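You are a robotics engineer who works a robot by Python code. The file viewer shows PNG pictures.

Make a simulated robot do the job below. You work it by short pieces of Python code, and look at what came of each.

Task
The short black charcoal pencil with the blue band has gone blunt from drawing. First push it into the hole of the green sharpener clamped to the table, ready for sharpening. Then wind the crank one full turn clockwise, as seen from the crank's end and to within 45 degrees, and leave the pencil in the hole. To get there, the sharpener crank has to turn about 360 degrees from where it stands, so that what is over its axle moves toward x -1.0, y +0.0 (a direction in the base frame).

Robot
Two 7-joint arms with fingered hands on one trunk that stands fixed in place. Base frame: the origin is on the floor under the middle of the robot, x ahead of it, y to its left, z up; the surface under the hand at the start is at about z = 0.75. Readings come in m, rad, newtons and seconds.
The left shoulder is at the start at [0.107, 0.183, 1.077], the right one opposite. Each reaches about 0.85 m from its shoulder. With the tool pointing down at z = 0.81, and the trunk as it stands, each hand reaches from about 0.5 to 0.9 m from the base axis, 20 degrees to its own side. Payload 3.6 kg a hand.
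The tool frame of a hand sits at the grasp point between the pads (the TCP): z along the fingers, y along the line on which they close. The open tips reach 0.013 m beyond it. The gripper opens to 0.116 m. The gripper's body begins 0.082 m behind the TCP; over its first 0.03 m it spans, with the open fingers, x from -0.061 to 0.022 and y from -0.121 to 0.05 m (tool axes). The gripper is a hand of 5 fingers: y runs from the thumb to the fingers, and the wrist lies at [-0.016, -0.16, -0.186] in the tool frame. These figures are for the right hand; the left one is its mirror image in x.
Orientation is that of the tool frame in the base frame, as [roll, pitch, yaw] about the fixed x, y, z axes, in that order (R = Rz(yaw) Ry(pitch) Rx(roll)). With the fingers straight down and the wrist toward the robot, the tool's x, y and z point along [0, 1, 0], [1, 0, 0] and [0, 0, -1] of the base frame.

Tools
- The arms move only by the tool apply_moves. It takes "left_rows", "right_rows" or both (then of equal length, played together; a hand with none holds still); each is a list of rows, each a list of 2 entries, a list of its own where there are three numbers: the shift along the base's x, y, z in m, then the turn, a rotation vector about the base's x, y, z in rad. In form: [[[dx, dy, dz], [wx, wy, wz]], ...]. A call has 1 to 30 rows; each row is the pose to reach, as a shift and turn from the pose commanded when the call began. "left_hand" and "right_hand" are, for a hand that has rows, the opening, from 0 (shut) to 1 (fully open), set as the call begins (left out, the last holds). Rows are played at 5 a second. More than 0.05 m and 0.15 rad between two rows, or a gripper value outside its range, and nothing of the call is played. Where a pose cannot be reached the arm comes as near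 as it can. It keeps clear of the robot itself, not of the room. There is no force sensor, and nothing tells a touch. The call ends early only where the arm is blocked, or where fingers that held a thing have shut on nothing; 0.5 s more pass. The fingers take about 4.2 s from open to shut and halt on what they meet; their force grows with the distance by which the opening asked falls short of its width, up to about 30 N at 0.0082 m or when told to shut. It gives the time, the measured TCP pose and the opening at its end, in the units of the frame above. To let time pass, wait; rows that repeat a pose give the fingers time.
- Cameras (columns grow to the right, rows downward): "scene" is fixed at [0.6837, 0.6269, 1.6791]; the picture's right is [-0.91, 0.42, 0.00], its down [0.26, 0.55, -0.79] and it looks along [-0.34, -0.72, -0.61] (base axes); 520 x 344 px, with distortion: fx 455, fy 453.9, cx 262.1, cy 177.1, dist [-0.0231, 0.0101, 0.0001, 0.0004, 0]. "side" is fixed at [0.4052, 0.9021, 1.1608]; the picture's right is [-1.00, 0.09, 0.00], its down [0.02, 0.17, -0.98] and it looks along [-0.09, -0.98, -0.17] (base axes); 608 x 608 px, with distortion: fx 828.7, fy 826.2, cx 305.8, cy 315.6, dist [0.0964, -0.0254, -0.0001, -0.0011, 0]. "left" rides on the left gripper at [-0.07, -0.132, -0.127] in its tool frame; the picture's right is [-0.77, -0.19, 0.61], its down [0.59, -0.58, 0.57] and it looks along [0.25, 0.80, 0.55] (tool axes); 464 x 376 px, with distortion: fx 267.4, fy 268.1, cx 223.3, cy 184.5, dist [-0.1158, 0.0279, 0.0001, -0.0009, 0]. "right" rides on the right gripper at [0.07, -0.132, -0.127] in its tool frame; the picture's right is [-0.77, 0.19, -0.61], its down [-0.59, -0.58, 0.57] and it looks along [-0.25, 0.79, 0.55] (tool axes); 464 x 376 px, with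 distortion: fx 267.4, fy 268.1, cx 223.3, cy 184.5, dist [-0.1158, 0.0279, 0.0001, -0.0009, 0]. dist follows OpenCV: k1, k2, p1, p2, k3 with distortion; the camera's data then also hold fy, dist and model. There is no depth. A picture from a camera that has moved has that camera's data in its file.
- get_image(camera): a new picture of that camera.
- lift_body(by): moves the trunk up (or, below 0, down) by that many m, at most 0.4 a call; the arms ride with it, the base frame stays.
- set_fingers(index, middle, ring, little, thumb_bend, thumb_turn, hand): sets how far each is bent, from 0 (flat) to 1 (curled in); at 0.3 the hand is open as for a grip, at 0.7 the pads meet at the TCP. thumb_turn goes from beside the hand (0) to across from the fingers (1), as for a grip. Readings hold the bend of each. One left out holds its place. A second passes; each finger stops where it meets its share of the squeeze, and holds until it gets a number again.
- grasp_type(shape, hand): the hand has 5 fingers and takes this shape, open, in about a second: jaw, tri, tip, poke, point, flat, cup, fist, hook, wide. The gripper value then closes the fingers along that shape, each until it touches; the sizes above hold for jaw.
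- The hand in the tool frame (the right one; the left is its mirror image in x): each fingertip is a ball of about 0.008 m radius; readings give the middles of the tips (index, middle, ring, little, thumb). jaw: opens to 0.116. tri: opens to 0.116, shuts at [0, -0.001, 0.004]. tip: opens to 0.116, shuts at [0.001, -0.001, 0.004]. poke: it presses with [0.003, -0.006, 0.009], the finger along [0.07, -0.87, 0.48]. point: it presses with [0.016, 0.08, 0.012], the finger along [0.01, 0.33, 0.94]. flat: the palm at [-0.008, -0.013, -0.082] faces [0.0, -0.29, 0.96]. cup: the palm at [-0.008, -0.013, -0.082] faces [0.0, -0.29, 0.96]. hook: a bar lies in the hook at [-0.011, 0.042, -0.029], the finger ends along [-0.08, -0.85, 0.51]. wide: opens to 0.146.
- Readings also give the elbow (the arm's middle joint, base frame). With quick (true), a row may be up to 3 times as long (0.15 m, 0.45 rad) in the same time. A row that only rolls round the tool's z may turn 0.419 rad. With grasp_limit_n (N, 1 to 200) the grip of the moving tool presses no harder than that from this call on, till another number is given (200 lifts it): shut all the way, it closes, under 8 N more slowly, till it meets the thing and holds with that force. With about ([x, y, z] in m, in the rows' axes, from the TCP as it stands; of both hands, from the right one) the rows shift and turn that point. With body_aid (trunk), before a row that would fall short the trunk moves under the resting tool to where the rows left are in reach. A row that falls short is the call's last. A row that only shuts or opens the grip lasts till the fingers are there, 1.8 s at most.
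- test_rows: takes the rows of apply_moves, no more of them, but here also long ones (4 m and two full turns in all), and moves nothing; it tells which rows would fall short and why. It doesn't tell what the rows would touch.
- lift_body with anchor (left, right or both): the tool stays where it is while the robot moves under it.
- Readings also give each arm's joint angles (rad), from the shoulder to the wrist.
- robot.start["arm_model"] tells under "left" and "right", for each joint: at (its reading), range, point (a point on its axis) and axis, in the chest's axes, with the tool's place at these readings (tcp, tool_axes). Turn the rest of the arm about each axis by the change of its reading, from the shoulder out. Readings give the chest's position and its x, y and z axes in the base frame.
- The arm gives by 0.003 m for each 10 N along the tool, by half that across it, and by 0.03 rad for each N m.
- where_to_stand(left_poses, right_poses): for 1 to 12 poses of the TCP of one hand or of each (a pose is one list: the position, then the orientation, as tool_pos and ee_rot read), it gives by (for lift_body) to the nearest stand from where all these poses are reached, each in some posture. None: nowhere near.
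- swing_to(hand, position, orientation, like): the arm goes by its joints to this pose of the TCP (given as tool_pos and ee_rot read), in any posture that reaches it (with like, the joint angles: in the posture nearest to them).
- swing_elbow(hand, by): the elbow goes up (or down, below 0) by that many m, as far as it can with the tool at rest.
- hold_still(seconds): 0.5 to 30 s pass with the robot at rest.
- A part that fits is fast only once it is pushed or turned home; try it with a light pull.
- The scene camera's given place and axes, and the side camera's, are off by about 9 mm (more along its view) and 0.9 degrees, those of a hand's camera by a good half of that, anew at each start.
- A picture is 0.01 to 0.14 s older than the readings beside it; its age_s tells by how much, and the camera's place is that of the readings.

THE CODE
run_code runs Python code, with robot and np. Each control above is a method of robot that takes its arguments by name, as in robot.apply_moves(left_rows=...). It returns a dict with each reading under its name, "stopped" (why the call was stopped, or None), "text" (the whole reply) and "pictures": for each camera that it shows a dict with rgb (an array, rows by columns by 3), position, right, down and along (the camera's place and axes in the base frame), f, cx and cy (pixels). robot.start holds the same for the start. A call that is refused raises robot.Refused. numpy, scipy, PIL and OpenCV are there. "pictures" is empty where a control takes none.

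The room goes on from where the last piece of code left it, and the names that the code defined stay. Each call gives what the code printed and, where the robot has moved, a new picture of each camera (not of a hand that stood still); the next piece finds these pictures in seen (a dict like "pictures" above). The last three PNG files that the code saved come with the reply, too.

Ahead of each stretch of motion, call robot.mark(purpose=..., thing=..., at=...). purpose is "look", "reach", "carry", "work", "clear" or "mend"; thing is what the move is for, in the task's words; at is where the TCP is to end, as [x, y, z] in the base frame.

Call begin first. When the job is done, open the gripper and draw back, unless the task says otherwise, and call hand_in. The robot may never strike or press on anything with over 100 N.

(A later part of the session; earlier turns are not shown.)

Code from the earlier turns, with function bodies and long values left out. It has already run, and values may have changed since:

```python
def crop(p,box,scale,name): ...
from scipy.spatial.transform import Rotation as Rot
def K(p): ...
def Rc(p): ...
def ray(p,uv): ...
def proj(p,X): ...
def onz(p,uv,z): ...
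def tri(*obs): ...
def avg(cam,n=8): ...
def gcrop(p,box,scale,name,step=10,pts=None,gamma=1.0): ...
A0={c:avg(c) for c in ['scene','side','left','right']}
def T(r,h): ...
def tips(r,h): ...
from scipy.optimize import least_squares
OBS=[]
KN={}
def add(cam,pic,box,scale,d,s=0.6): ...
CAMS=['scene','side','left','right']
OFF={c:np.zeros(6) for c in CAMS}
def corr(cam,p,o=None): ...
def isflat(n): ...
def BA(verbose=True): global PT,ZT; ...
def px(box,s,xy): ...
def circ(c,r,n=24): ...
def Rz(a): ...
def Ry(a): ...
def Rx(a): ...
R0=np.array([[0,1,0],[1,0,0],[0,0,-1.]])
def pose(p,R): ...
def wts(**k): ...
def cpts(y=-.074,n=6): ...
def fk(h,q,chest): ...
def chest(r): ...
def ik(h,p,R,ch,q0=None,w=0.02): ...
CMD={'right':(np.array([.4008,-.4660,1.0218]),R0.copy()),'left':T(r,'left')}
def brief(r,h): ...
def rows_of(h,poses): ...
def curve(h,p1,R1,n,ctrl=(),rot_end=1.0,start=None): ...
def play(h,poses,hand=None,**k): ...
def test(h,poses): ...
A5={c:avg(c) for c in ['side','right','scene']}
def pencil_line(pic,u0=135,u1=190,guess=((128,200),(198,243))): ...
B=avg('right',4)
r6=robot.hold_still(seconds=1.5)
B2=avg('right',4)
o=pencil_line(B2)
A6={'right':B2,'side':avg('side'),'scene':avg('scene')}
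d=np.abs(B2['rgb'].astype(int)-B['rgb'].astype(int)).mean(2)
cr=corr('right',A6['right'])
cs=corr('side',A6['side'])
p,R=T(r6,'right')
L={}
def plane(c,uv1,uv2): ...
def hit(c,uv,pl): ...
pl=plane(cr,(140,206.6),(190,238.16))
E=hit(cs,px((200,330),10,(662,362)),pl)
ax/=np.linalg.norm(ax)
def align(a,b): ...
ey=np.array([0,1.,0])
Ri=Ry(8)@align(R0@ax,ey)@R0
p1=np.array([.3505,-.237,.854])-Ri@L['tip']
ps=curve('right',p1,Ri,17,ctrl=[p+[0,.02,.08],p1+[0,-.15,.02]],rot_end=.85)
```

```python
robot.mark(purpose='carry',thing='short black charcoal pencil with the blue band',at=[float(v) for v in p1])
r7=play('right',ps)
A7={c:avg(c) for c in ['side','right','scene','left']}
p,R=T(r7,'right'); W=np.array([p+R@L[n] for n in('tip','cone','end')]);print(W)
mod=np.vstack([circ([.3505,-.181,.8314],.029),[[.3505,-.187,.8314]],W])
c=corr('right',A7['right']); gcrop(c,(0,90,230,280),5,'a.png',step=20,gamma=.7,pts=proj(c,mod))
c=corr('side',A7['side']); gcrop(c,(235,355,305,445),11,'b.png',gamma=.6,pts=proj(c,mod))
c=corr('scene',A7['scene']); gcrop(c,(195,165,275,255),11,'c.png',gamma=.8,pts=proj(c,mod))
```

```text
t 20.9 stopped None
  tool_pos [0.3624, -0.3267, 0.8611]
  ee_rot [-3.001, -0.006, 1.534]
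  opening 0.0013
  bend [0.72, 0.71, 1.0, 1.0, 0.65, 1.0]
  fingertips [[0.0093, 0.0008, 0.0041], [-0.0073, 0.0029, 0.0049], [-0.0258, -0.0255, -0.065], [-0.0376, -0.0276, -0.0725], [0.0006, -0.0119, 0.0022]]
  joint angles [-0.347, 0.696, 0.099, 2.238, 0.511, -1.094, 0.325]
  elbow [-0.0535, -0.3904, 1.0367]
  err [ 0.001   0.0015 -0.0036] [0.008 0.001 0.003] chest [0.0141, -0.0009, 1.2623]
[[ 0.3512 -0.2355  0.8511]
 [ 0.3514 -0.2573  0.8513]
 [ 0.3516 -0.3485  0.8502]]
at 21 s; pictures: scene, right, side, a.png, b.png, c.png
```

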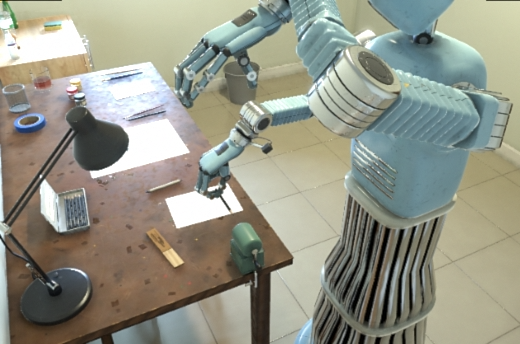

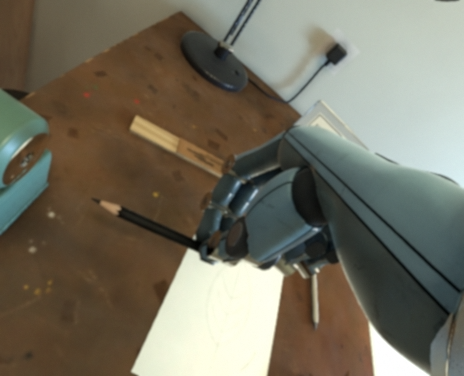

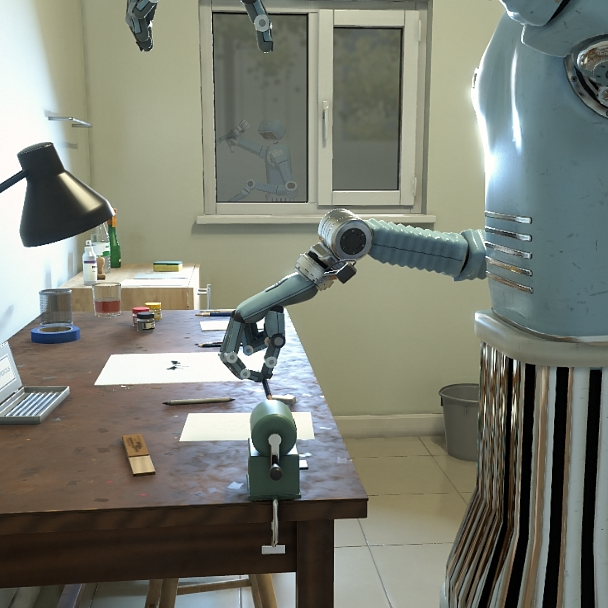

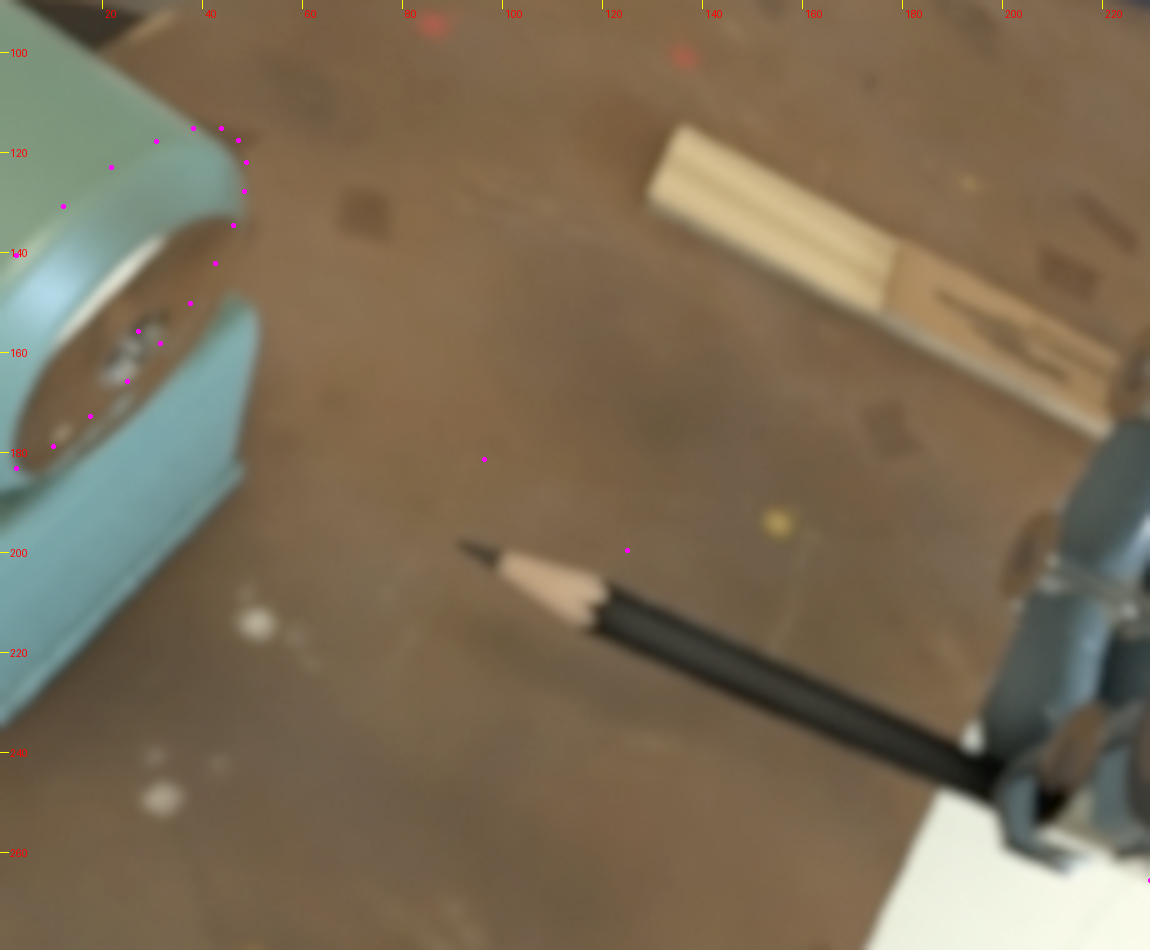

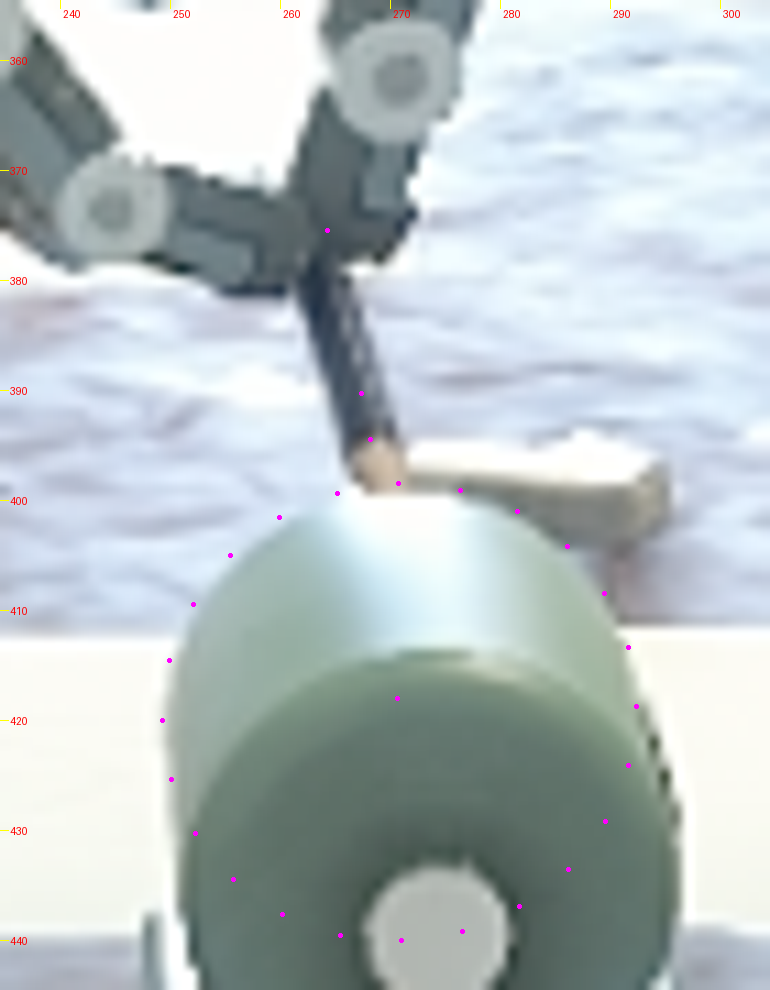

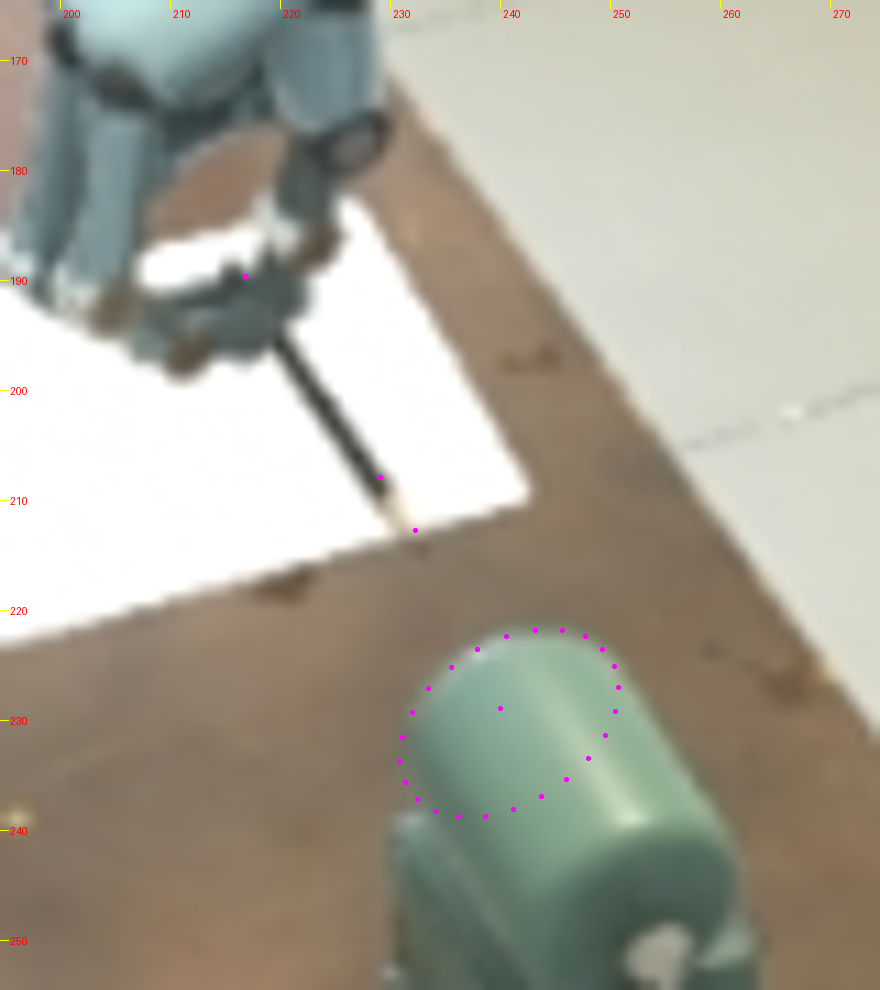

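```python
A7['right']=avg('right',24)
gcrop(A7['right'],(0,110,70,195),14,'a.png',gamma=.8)
gcrop(A7['right'],(80,185,220,270),9,'b.png',gamma=.6)
c=corr('right',A7['right']); nm=[n for n in PT if isflat(n) or n[:2] in('sb','st')]
uv=proj(c,np.array([PT[n] for n in nm])); print({n:v.round(1).tolist() for n,v in zip(nm,uv) if 0<v[0]<464 and 0<v[1]<376})
gcrop(c,(0,60,340,376),4,'c.png',step=20,gamma=.7)
```

```text
{'bp1': [357.6, 230.7], 'bp4': [417.0, 279.4], 'bp5': [394.8, 305.4], 'bp6': [404.6, 334.4], 'bp7': [411.3, 327.3], 'bp8': [400.3, 315.0], 'd1': [222.4, 133.9], 'd2': [214.6, 144.1], 'd3': [260.3, 172.5], 'd4': [179.3, 174.8], 'd5': [315.0, 196.9], 'd6': [153.5, 87.6], 'd7': [44.6, 116.9], 'd8': [73.2, 130.9], 'd9': [43.8, 132.7], 'g1': [235.3, 216.1], 'r1': [137.6, 100.0], 'r2': [87.1, 92.9], 'sb1': [236.4, 167.9], 'sb2': [235.3, 181.9], 'sb3': [130.4, 128.0], 'sb4': [137.2, 113.6], 'sp1': [286.2, 259.1], 'sp2': [209.9, 202.3], 'sp3': [132.1, 370.9], 'st1': [312.3, 248.9], 'st2': [315.5, 329.7], 'w1': [280.9, 243.9], 'y1': [156.7, 193.3], 'y2': [194.9, 125.8], 'y3': [255.1, 129.2]}
at 21 s; pictures: a.png, b.png, c.png
```

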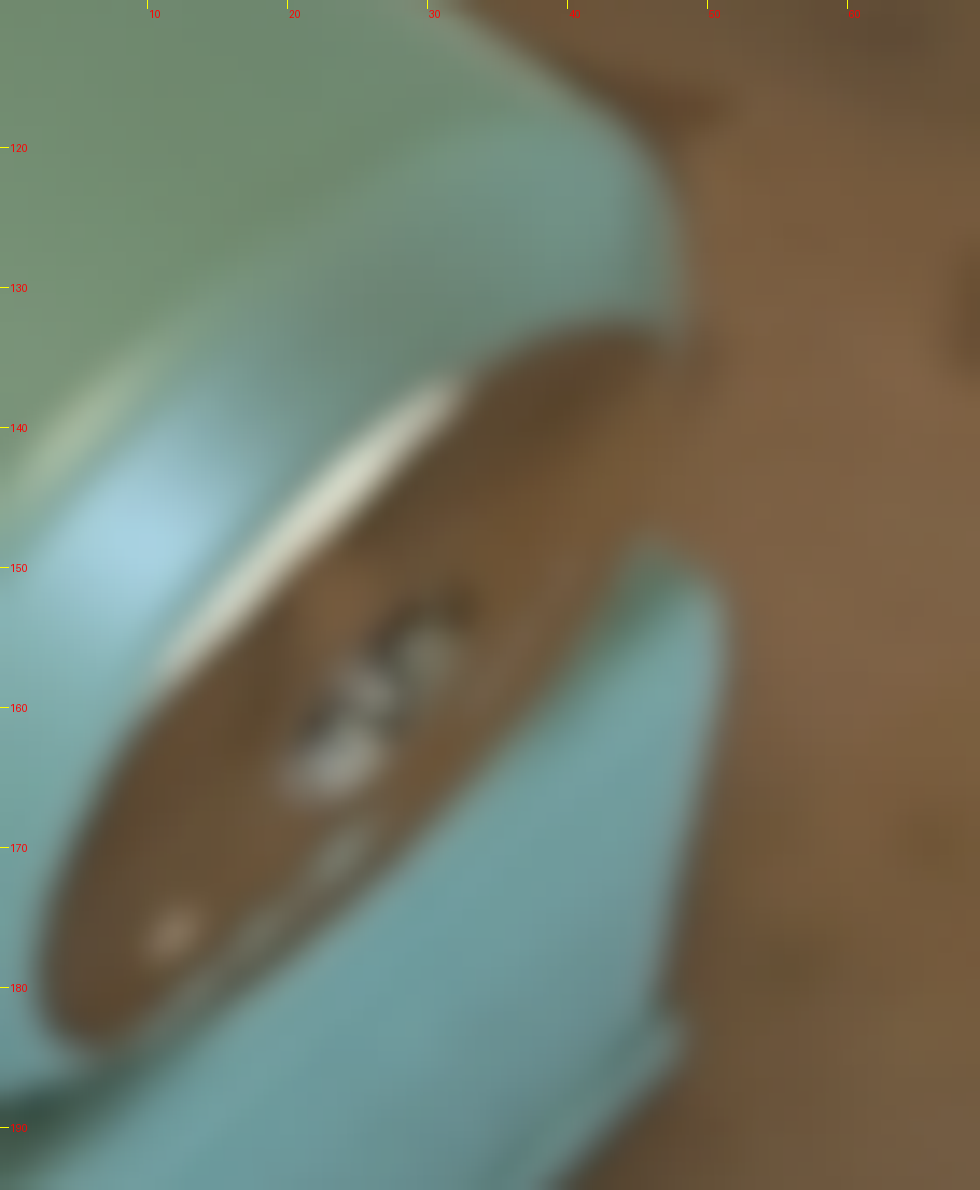

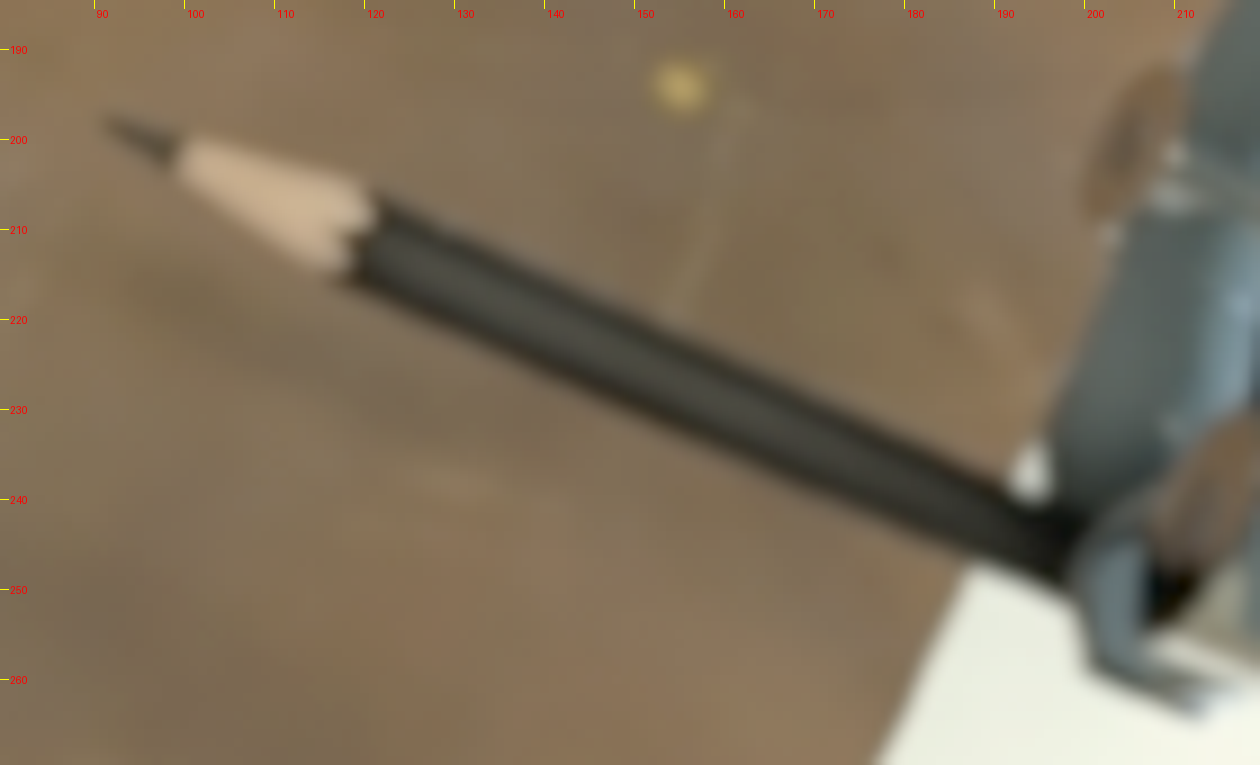

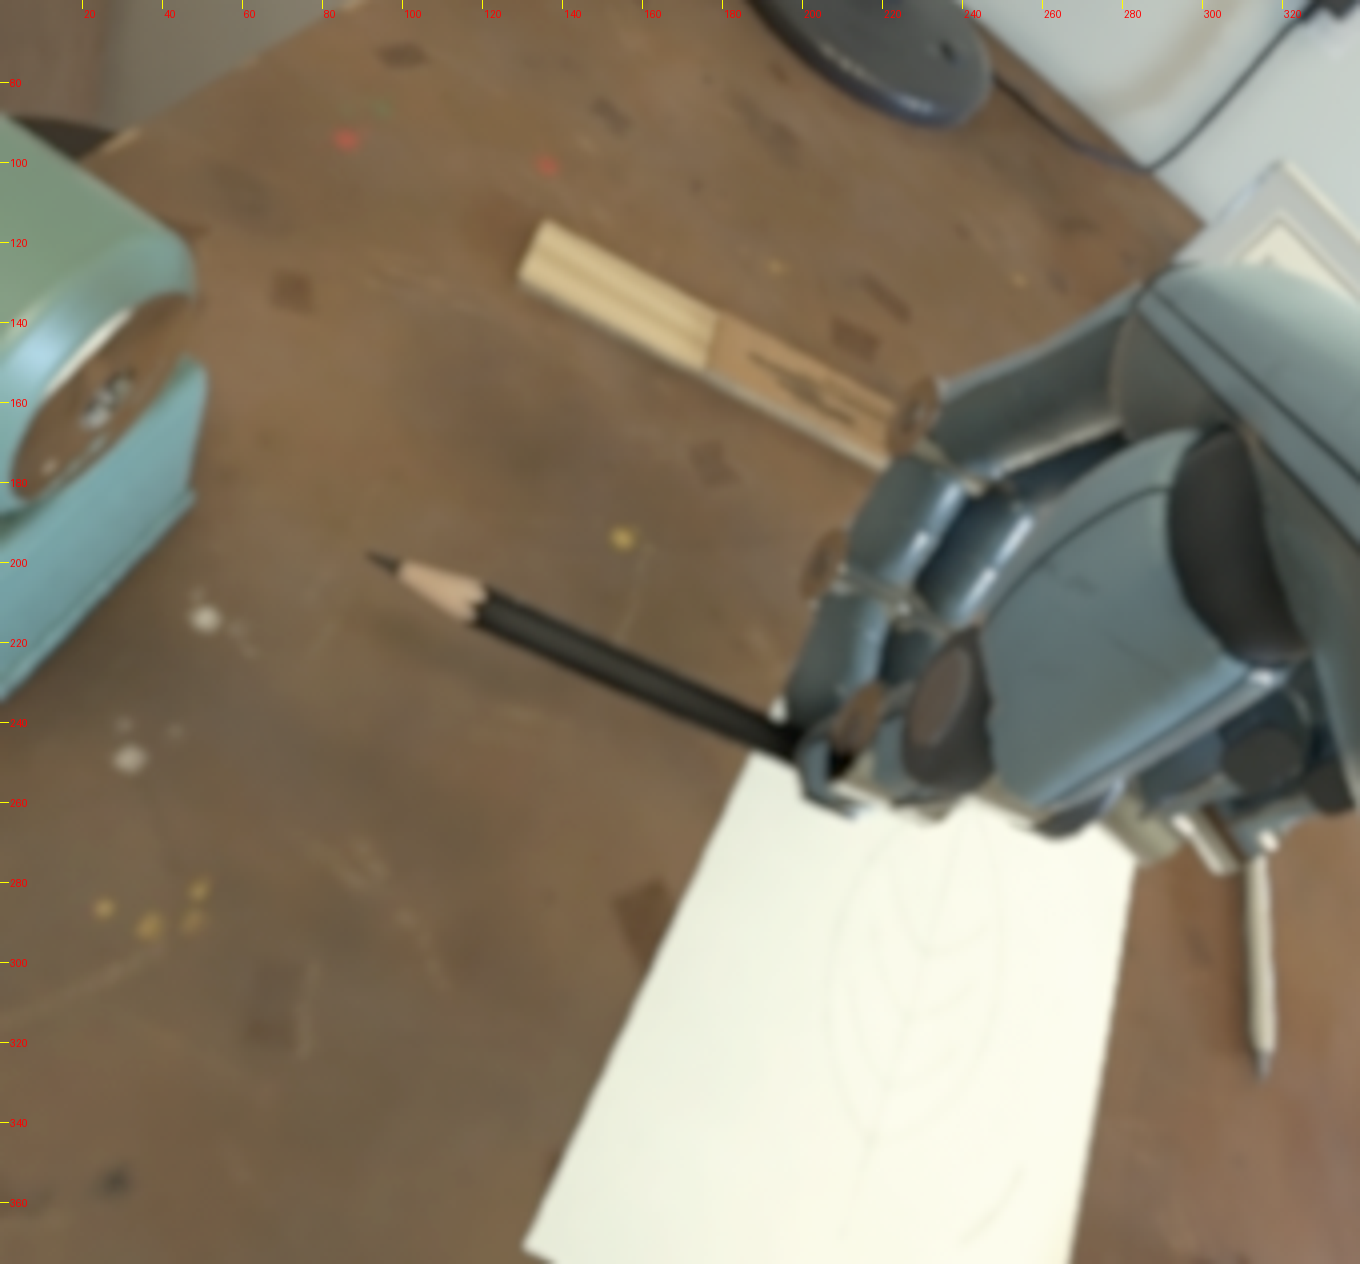

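```python
add('right',A7['right'],(0,60),4,dict(r2=(346,139),r1=(546,165),d6=(610,114),d8=(292,290),y2=(776,267),y3=(1019,279),d1=(886,298),d2=(855,338),d4=(712,463),y1=(623,538),sb4=(545,219),sb3=(517,275),sp3=(521,1248),st2=(1263,1084)))
add('right',A7['right'],(80,185),9,dict(Qtip=(100,120),Qcone=(362,238)))
add('side',A7['side'],(235,355),11,dict(Qcone=(372,460)),.5)
add('scene',A7['scene'],(195,165),11,dict(Qcone=(385,497)),.5)
add('scene',A7['scene'],(195,165),11,dict(Qtip=(424,554)),1)
add('left',A0['left'],(260,120),4,dict(tc2=(37,136)))
add('right',A0['right'],(0,0),1,dict(tc2=(96,62.5)),1)
add('right',A7['right'],(0,0),1,dict(tc2=(181,11.5)),1)
add('side',A0['side'],(85,300),4,dict(tc3=(805,32)))
add('scene',A0['scene'],(80,60),4,dict(tc3=(283,7)))
POFF={}
_corr=corr
def corr(cam,p,o=None,po=None):
    o=OFF[cam] if o is None else o
    po=POFF.get(id(p),np.zeros(6)) if po is None else po
    return _corr(cam,p,o+po)
def BA(show=()):
    global PT,ZT
    names=sorted({o[2] for o in OBS if o[2] not in KN})
    names=[n for n in names if sum(o[2]==n for o in OBS)>1]
    X0=[tri(*[(corr(o[0],o[1]),o[3]) for o in OBS if o[2]==n])[0] for n in names]
    groups={}
    for o in OBS:
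        if o[2] in names or o[2] in KN: groups.setdefault((o[0],id(o[1])),[]).append(o)
    hp=[k[1] for k in groups if k[0] in('left','right')]; n0=25+6*len(hp)
    x0=np.concatenate([np.concatenate([OFF[c] for c in CAMS]),[ZT],np.zeros(6*len(hp)),np.ravel(X0)])
    def f(x,rep=False):
        off={c:x[6*i:6*i+6] for i,c in enumerate(CAMS)}; zt=x[24]; po=dict(zip(hp,x[25:n0].reshape(-1,6))); pt=dict(zip(names,x[n0:].reshape(-1,3))); pt.update(KN)
        r=[]
        for (c,i),os_ in groups.items():
            e=proj(corr(c,os_[0][1],off[c],po.get(i,np.zeros(6))),np.array([pt[o[2]] for o in os_]))-np.array([o[3] for o in os_])
            if rep: print(c,'rms',np.sqrt((e**2).mean()).round(2),[(o[2],ee.round(1)) for o,ee in zip(os_,e) if np.abs(ee).max()>1.2])
            r+=list((e/np.array([o[4] for o in os_])[:,None]).ravel())
        for c in CAMS:
            k=1 if c in('scene','side') else .55
            r+=list(off[c]/(k*np.array([.005,.005,.008,.009,.009,.009])))
        for i in hp: r+=list(po[i]/np.array([.0006]*3+[.002]*3))
        r+=[(pt[n][2]-zt)/0.0005 for n in names if isflat(n)]+[(zt-.75)/.003]
        return np.array(r)
    s=least_squares(f,x0,loss='soft_l1',f_scale=2,x_scale=0.01)
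    for i,c in enumerate(CAMS): OFF[c]=s.x[6*i:6*i+6]
    POFF.update(zip(hp,s.x[25:n0].reshape(-1,6)))
    ZT=s.x[24]; PT=dict(zip(names,s.x[n0:].reshape(-1,3)))
    sd=np.sqrt(np.diag(np.linalg.inv(s.jac.T@s.jac)))
    f(s.x,True); print('ZT',ZT,sd[24]); print({c:OFF[c].round(4) for c in CAMS})
    for i,n in enumerate(names):
        if n[0].isupper() or n[:2]=='tc': print(n,PT[n].round(4),sd[n0+3*i:n0+3+3*i].round(4))
BA()
cr=corr('right',A7['right']);cs=corr('side',A7['side']);cc=corr('scene',A7['scene'])
o,d=ray(cr,(26.3,159.4))
print('hole if x as hub',o+d*(PT['Hub'][0]-o[0])/d[0],'if z as hub',o+d*(PT['Hub'][2]-o[2])/d[2])
pls=[plane(cr,px((80,185),9,(362,238)),px((80,185),9,(1000,524))),plane(cs,px((235,355),11,(372,455)),px((235,355),11,(323,287))),plane(cc,px((195,165),11,(385,497)),px((195,165),11,(280,345)))]
for a,b in [(0,1),(0,2)]:
    dd=np.cross(pls[a][1],pls[b][1]);dd/=np.linalg.norm(dd)*np.sign(dd[1]);print(dd)
dd=PT['Qtip']-PT['Qcone'];print(dd/np.linalg.norm(dd),np.linalg.norm(dd))
```

```text
scene rms 0.26 []
right rms 0.16 []
left rms 0.19 []
side rms 0.34 [('LL0', array([-1.6,  0.5]))]
right rms 0.13 []
side rms 0.34 []
right rms 0.13 []
side rms 0.16 []
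scene rms 0.11 []
ZT 0.7489892358338541 0.0011554273431137884
{'scene': array([ 0.0004,  0.0033, -0.0071, -0.0012, -0.014 , -0.0116]), 'side': array([-0.0013, -0.0029,  0.0062, -0.0003, -0.0079, -0.001 ]), 'left': array([0.0012, 0.0022, 0.0033, 0.0083, 0.0019, 0.0021]), 'right': array([ 0.0039,  0.0003, -0.0038, -0.0011,  0.001 ,  0.0001])}
B1 [ 0.3802 -0.1081  0.8069] [0.0012 0.0033 0.0018]
B2 [ 0.3196 -0.1059  0.8077] [0.0012 0.0033 0.0018]
Hub [ 0.3505 -0.0957  0.8314] [0.0012 0.0032 0.0017]
Knob [ 0.3507 -0.0682  0.797 ] [0.0012 0.0031 0.0018]
Pband [ 0.3552 -0.7429  0.7527] [0.0012 0.0024 0.002 ]
Pcone [ 0.418  -0.7137  0.7529] [0.0012 0.0019 0.0018]
Pend [ 0.3328 -0.751   0.7527] [0.0016 0.0069 0.0027]
Ptip [ 0.4376 -0.7059  0.7527] [0.0012 0.0018 0.0018]
Qcone [ 0.3493 -0.2592  0.8415] [0.0009 0.0013 0.0011]
Qtip [ 0.3473 -0.2381  0.8387] [0.0017 0.0013 0.0028]
tc [ 0.2313 -0.0994  0.749 ] [0.0015 0.0023 0.0012]
tc2 [ 0.9435 -0.1046  0.7489] [0.004  0.0026 0.0013]
tc3 [ 0.2294 -1.5936  0.749 ] [0.0029 0.0096 0.0013]
hole if x as hub [ 0.3505 -0.1873  0.8296] if z as hub [ 0.3495 -0.188   0.8314]
[-0.0667  0.987  -0.1462]
[-0.0742  0.9883 -0.1334]
[-0.0925  0.9874 -0.1287] 0.021387805452206102
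at 21 s; pictures: none, as the robot has not moved
```

```python
H=o+d*(.3503-o[0])/d[0]; print(H)
p,R=T(r7,'right'); CMD['right']=(p,R)
dd=np.array([-.069,.987,-.142]);dd/=np.linalg.norm(dd)
tipW=PT['Qcone']+.0215*dd
L['tip']=R.T@(tipW-p); L['cone']=R.T@(PT['Qcone']-p); L['end']=R.T@(tipW-.1135*dd-p); ax=R.T@dd; print(L,ax)
tgt=np.array([0,1,.01]);tgt/=np.linalg.norm(tgt)
Ri=align(dd,tgt)@R
p2=H+[0,-.005,.0008]-Ri@L['tip']
ps=curve('right',p2,Ri,5,ctrl=[p2+[0,-.015,0]],rot_end=.9)
robot.mark(purpose='carry',thing='short black charcoal pencil with the blue band',at=[float(v) for v in p2])
r8=play('right',ps)
def look(r):
    A={c:avg(c) for c in ['side','right','scene']}
    p,R=T(r,'right'); W=np.array([p+R@L[n] for n in('tip','cone','end')]);print(W)
    mod=np.vstack([[H],W])
    c=corr('right',A['right']); gcrop(c,(60,150,250,290),6,'a.png',step=20,gamma=.6,pts=proj(c,mod))
    c=corr('side',A['side']); gcrop(c,(235,365,305,445),11,'b.png',gamma=.6,pts=proj(c,mod))
    c=corr('scene',A['scene']); gcrop(c,(195,175,275,255),11,'c.png',gamma=.8,pts=proj(c,mod))
    return A
A8=look(r8)
```

```text
[ 0.3503 -0.1875  0.8299]
{'tip': array([ 0.088 , -0.0144,  0.0255]), 'cone': array([ 0.0668, -0.0126,  0.022 ]), 'end': array([-0.0236, -0.0049,  0.0072])} [ 0.9834 -0.0835  0.1613]
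t 22.4 stopped None
  tool_pos [0.3577, -0.2862, 0.8403]
  ee_rot [-2.991, -0.153, 1.462]
  opening 0.0063
  bend [0.71, 0.71, 0.95, 0.96, 0.63, 1.0]
  fingertips [[0.0092, 0.0025, 0.0053], [-0.009, 0.0041, 0.0046], [-0.0253, -0.0255, -0.0524], [-0.0365, -0.0287, -0.0603], [0.0001, -0.0124, 0.0042]]
  joint angles [-0.358, 0.585, 0.056, 2.22, 0.496, -1.059, 0.389]
  elbow [-0.0641, -0.365, 1.0171]
  err [-0.0009 -0.0018  0.0008] [-0.005 -0.001 -0.002] chest [0.014, -0.0009, 1.2623]
[[ 0.3496 -0.1943  0.8309]
 [ 0.3495 -0.2158  0.8308]
 [ 0.3494 -0.3078  0.8304]]
at 23 s; pictures: scene, right, side, a.png, b.png, c.png
```

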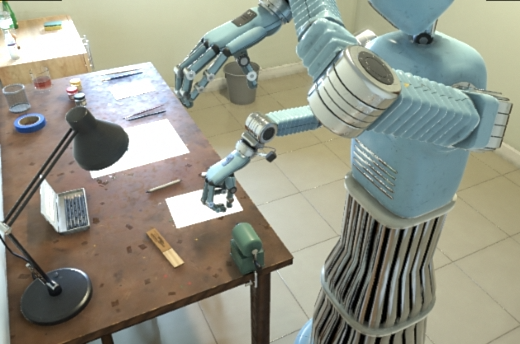

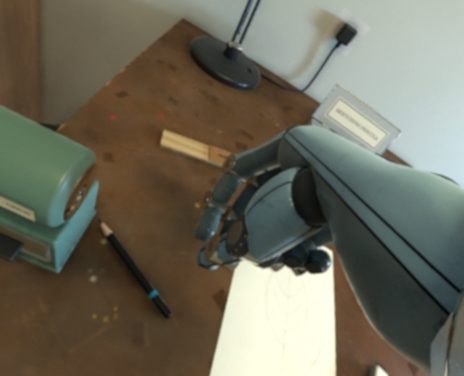

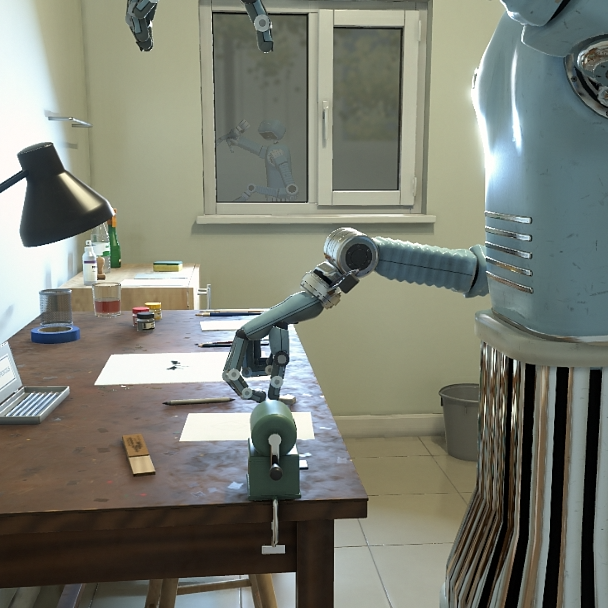

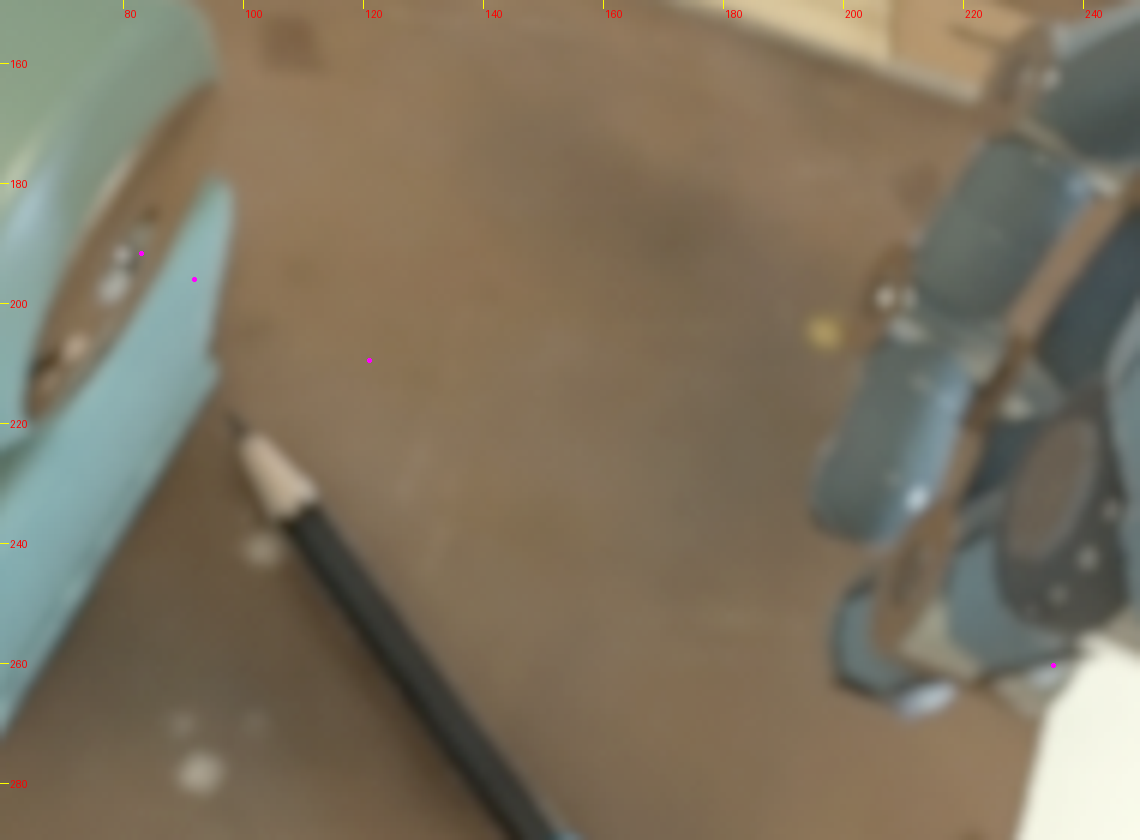

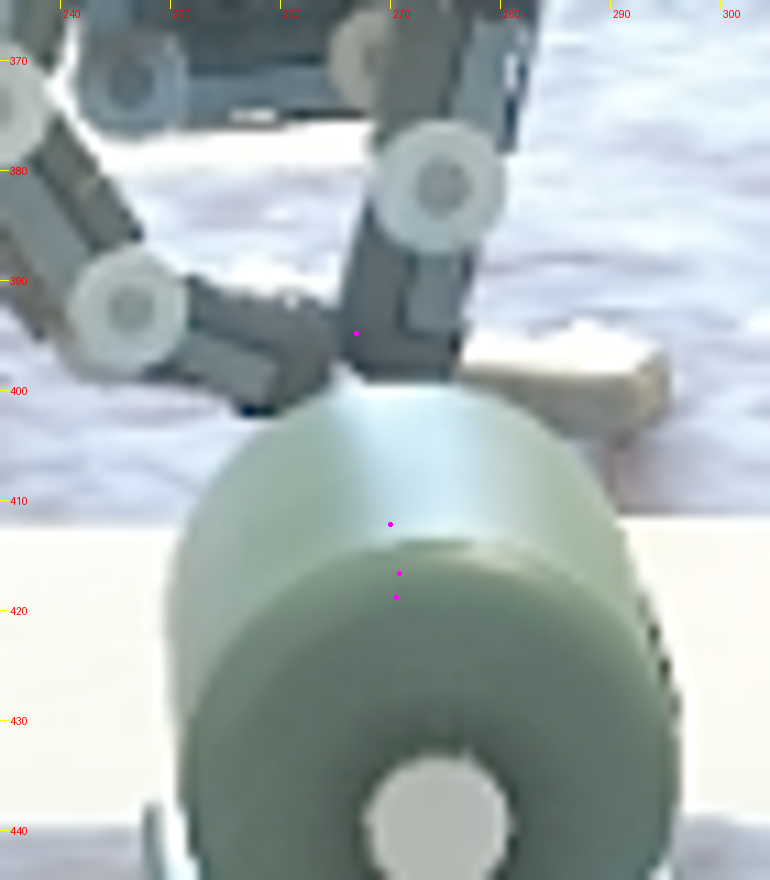

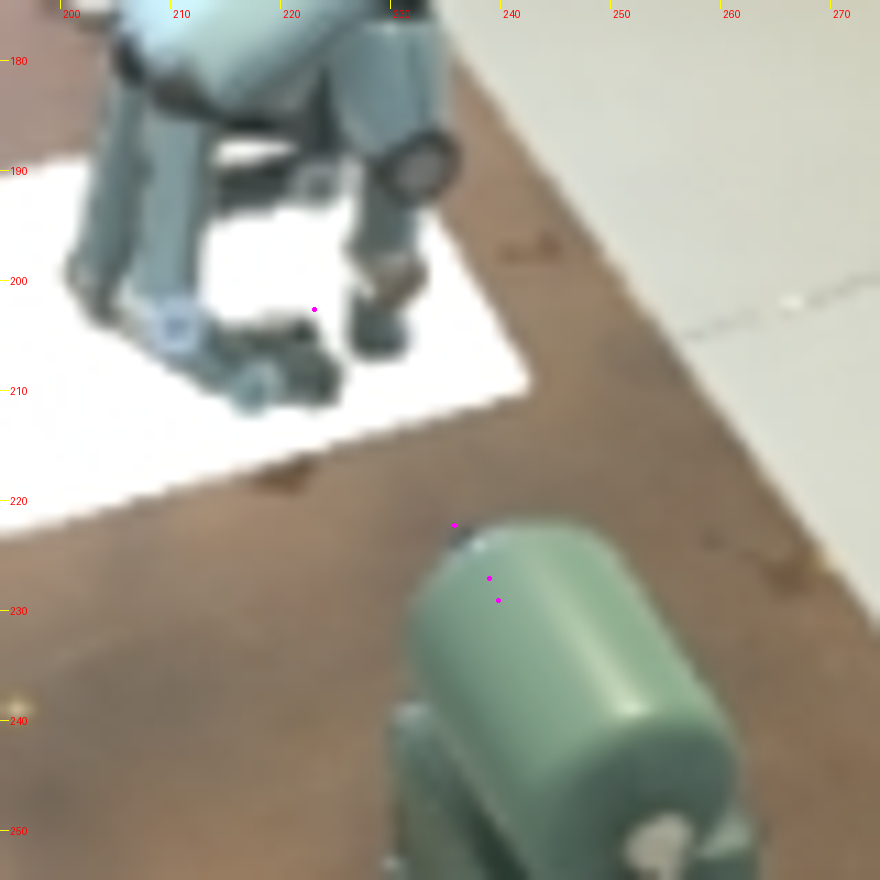

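```python
A8['right']=avg('right',16)
c=corr('right',A8['right']); print(A8['right']['position'],seen['right']['position'])
nm=[n for n in PT if isflat(n) or n[:2] in('sb','st')]
uv=proj(c,np.array([PT[n] for n in nm])); print({n:v.round(1).tolist() for n,v in zip(nm,uv) if 0<v[0]<464 and 0<v[1]<376})
gcrop(c,(0,80,340,376),4,'a.png',step=20,gamma=.7)
gcrop(c,(80,205,190,330),9,'b.png',gamma=.6)
gcrop(c,(45,150,115,235),14,'c.png',gamma=.8)
```

```text
[ 0.2521 -0.2281  0.9957] [ 0.2521 -0.2281  0.9957]
{'bp1': [396.1, 210.0], 'bp5': [447.2, 281.1], 'bp6': [463.2, 310.0], 'bp8': [454.7, 290.4], 'd1': [247.7, 134.0], 'd2': [242.6, 145.5], 'd3': [291.5, 166.7], 'd4': [215.5, 182.1], 'd5': [348.4, 182.4], 'd6': [173.9, 99.5], 'd7': [79.6, 146.6], 'd8': [109.0, 155.8], 'd9': [81.9, 162.3], 'g1': [276.5, 214.7], 'r1': [161.7, 114.6], 'r2': [114.0, 116.2], 'sb1': [268.3, 166.0], 'sb2': [270.1, 180.4], 'sb3': [160.9, 143.3], 'sb4': [164.5, 128.1], 'sp1': [333.1, 250.1], 'sp2': [249.8, 204.8], 'st1': [356.2, 235.9], 'st2': [374.7, 317.5], 'tc2': [184.0, 17.9], 'w1': [325.2, 235.6], 'y1': [198.3, 204.3], 'y2': [220.4, 130.6], 'y3': [277.7, 123.8]}
at 23 s; pictures: a.png, b.png, c.png
```

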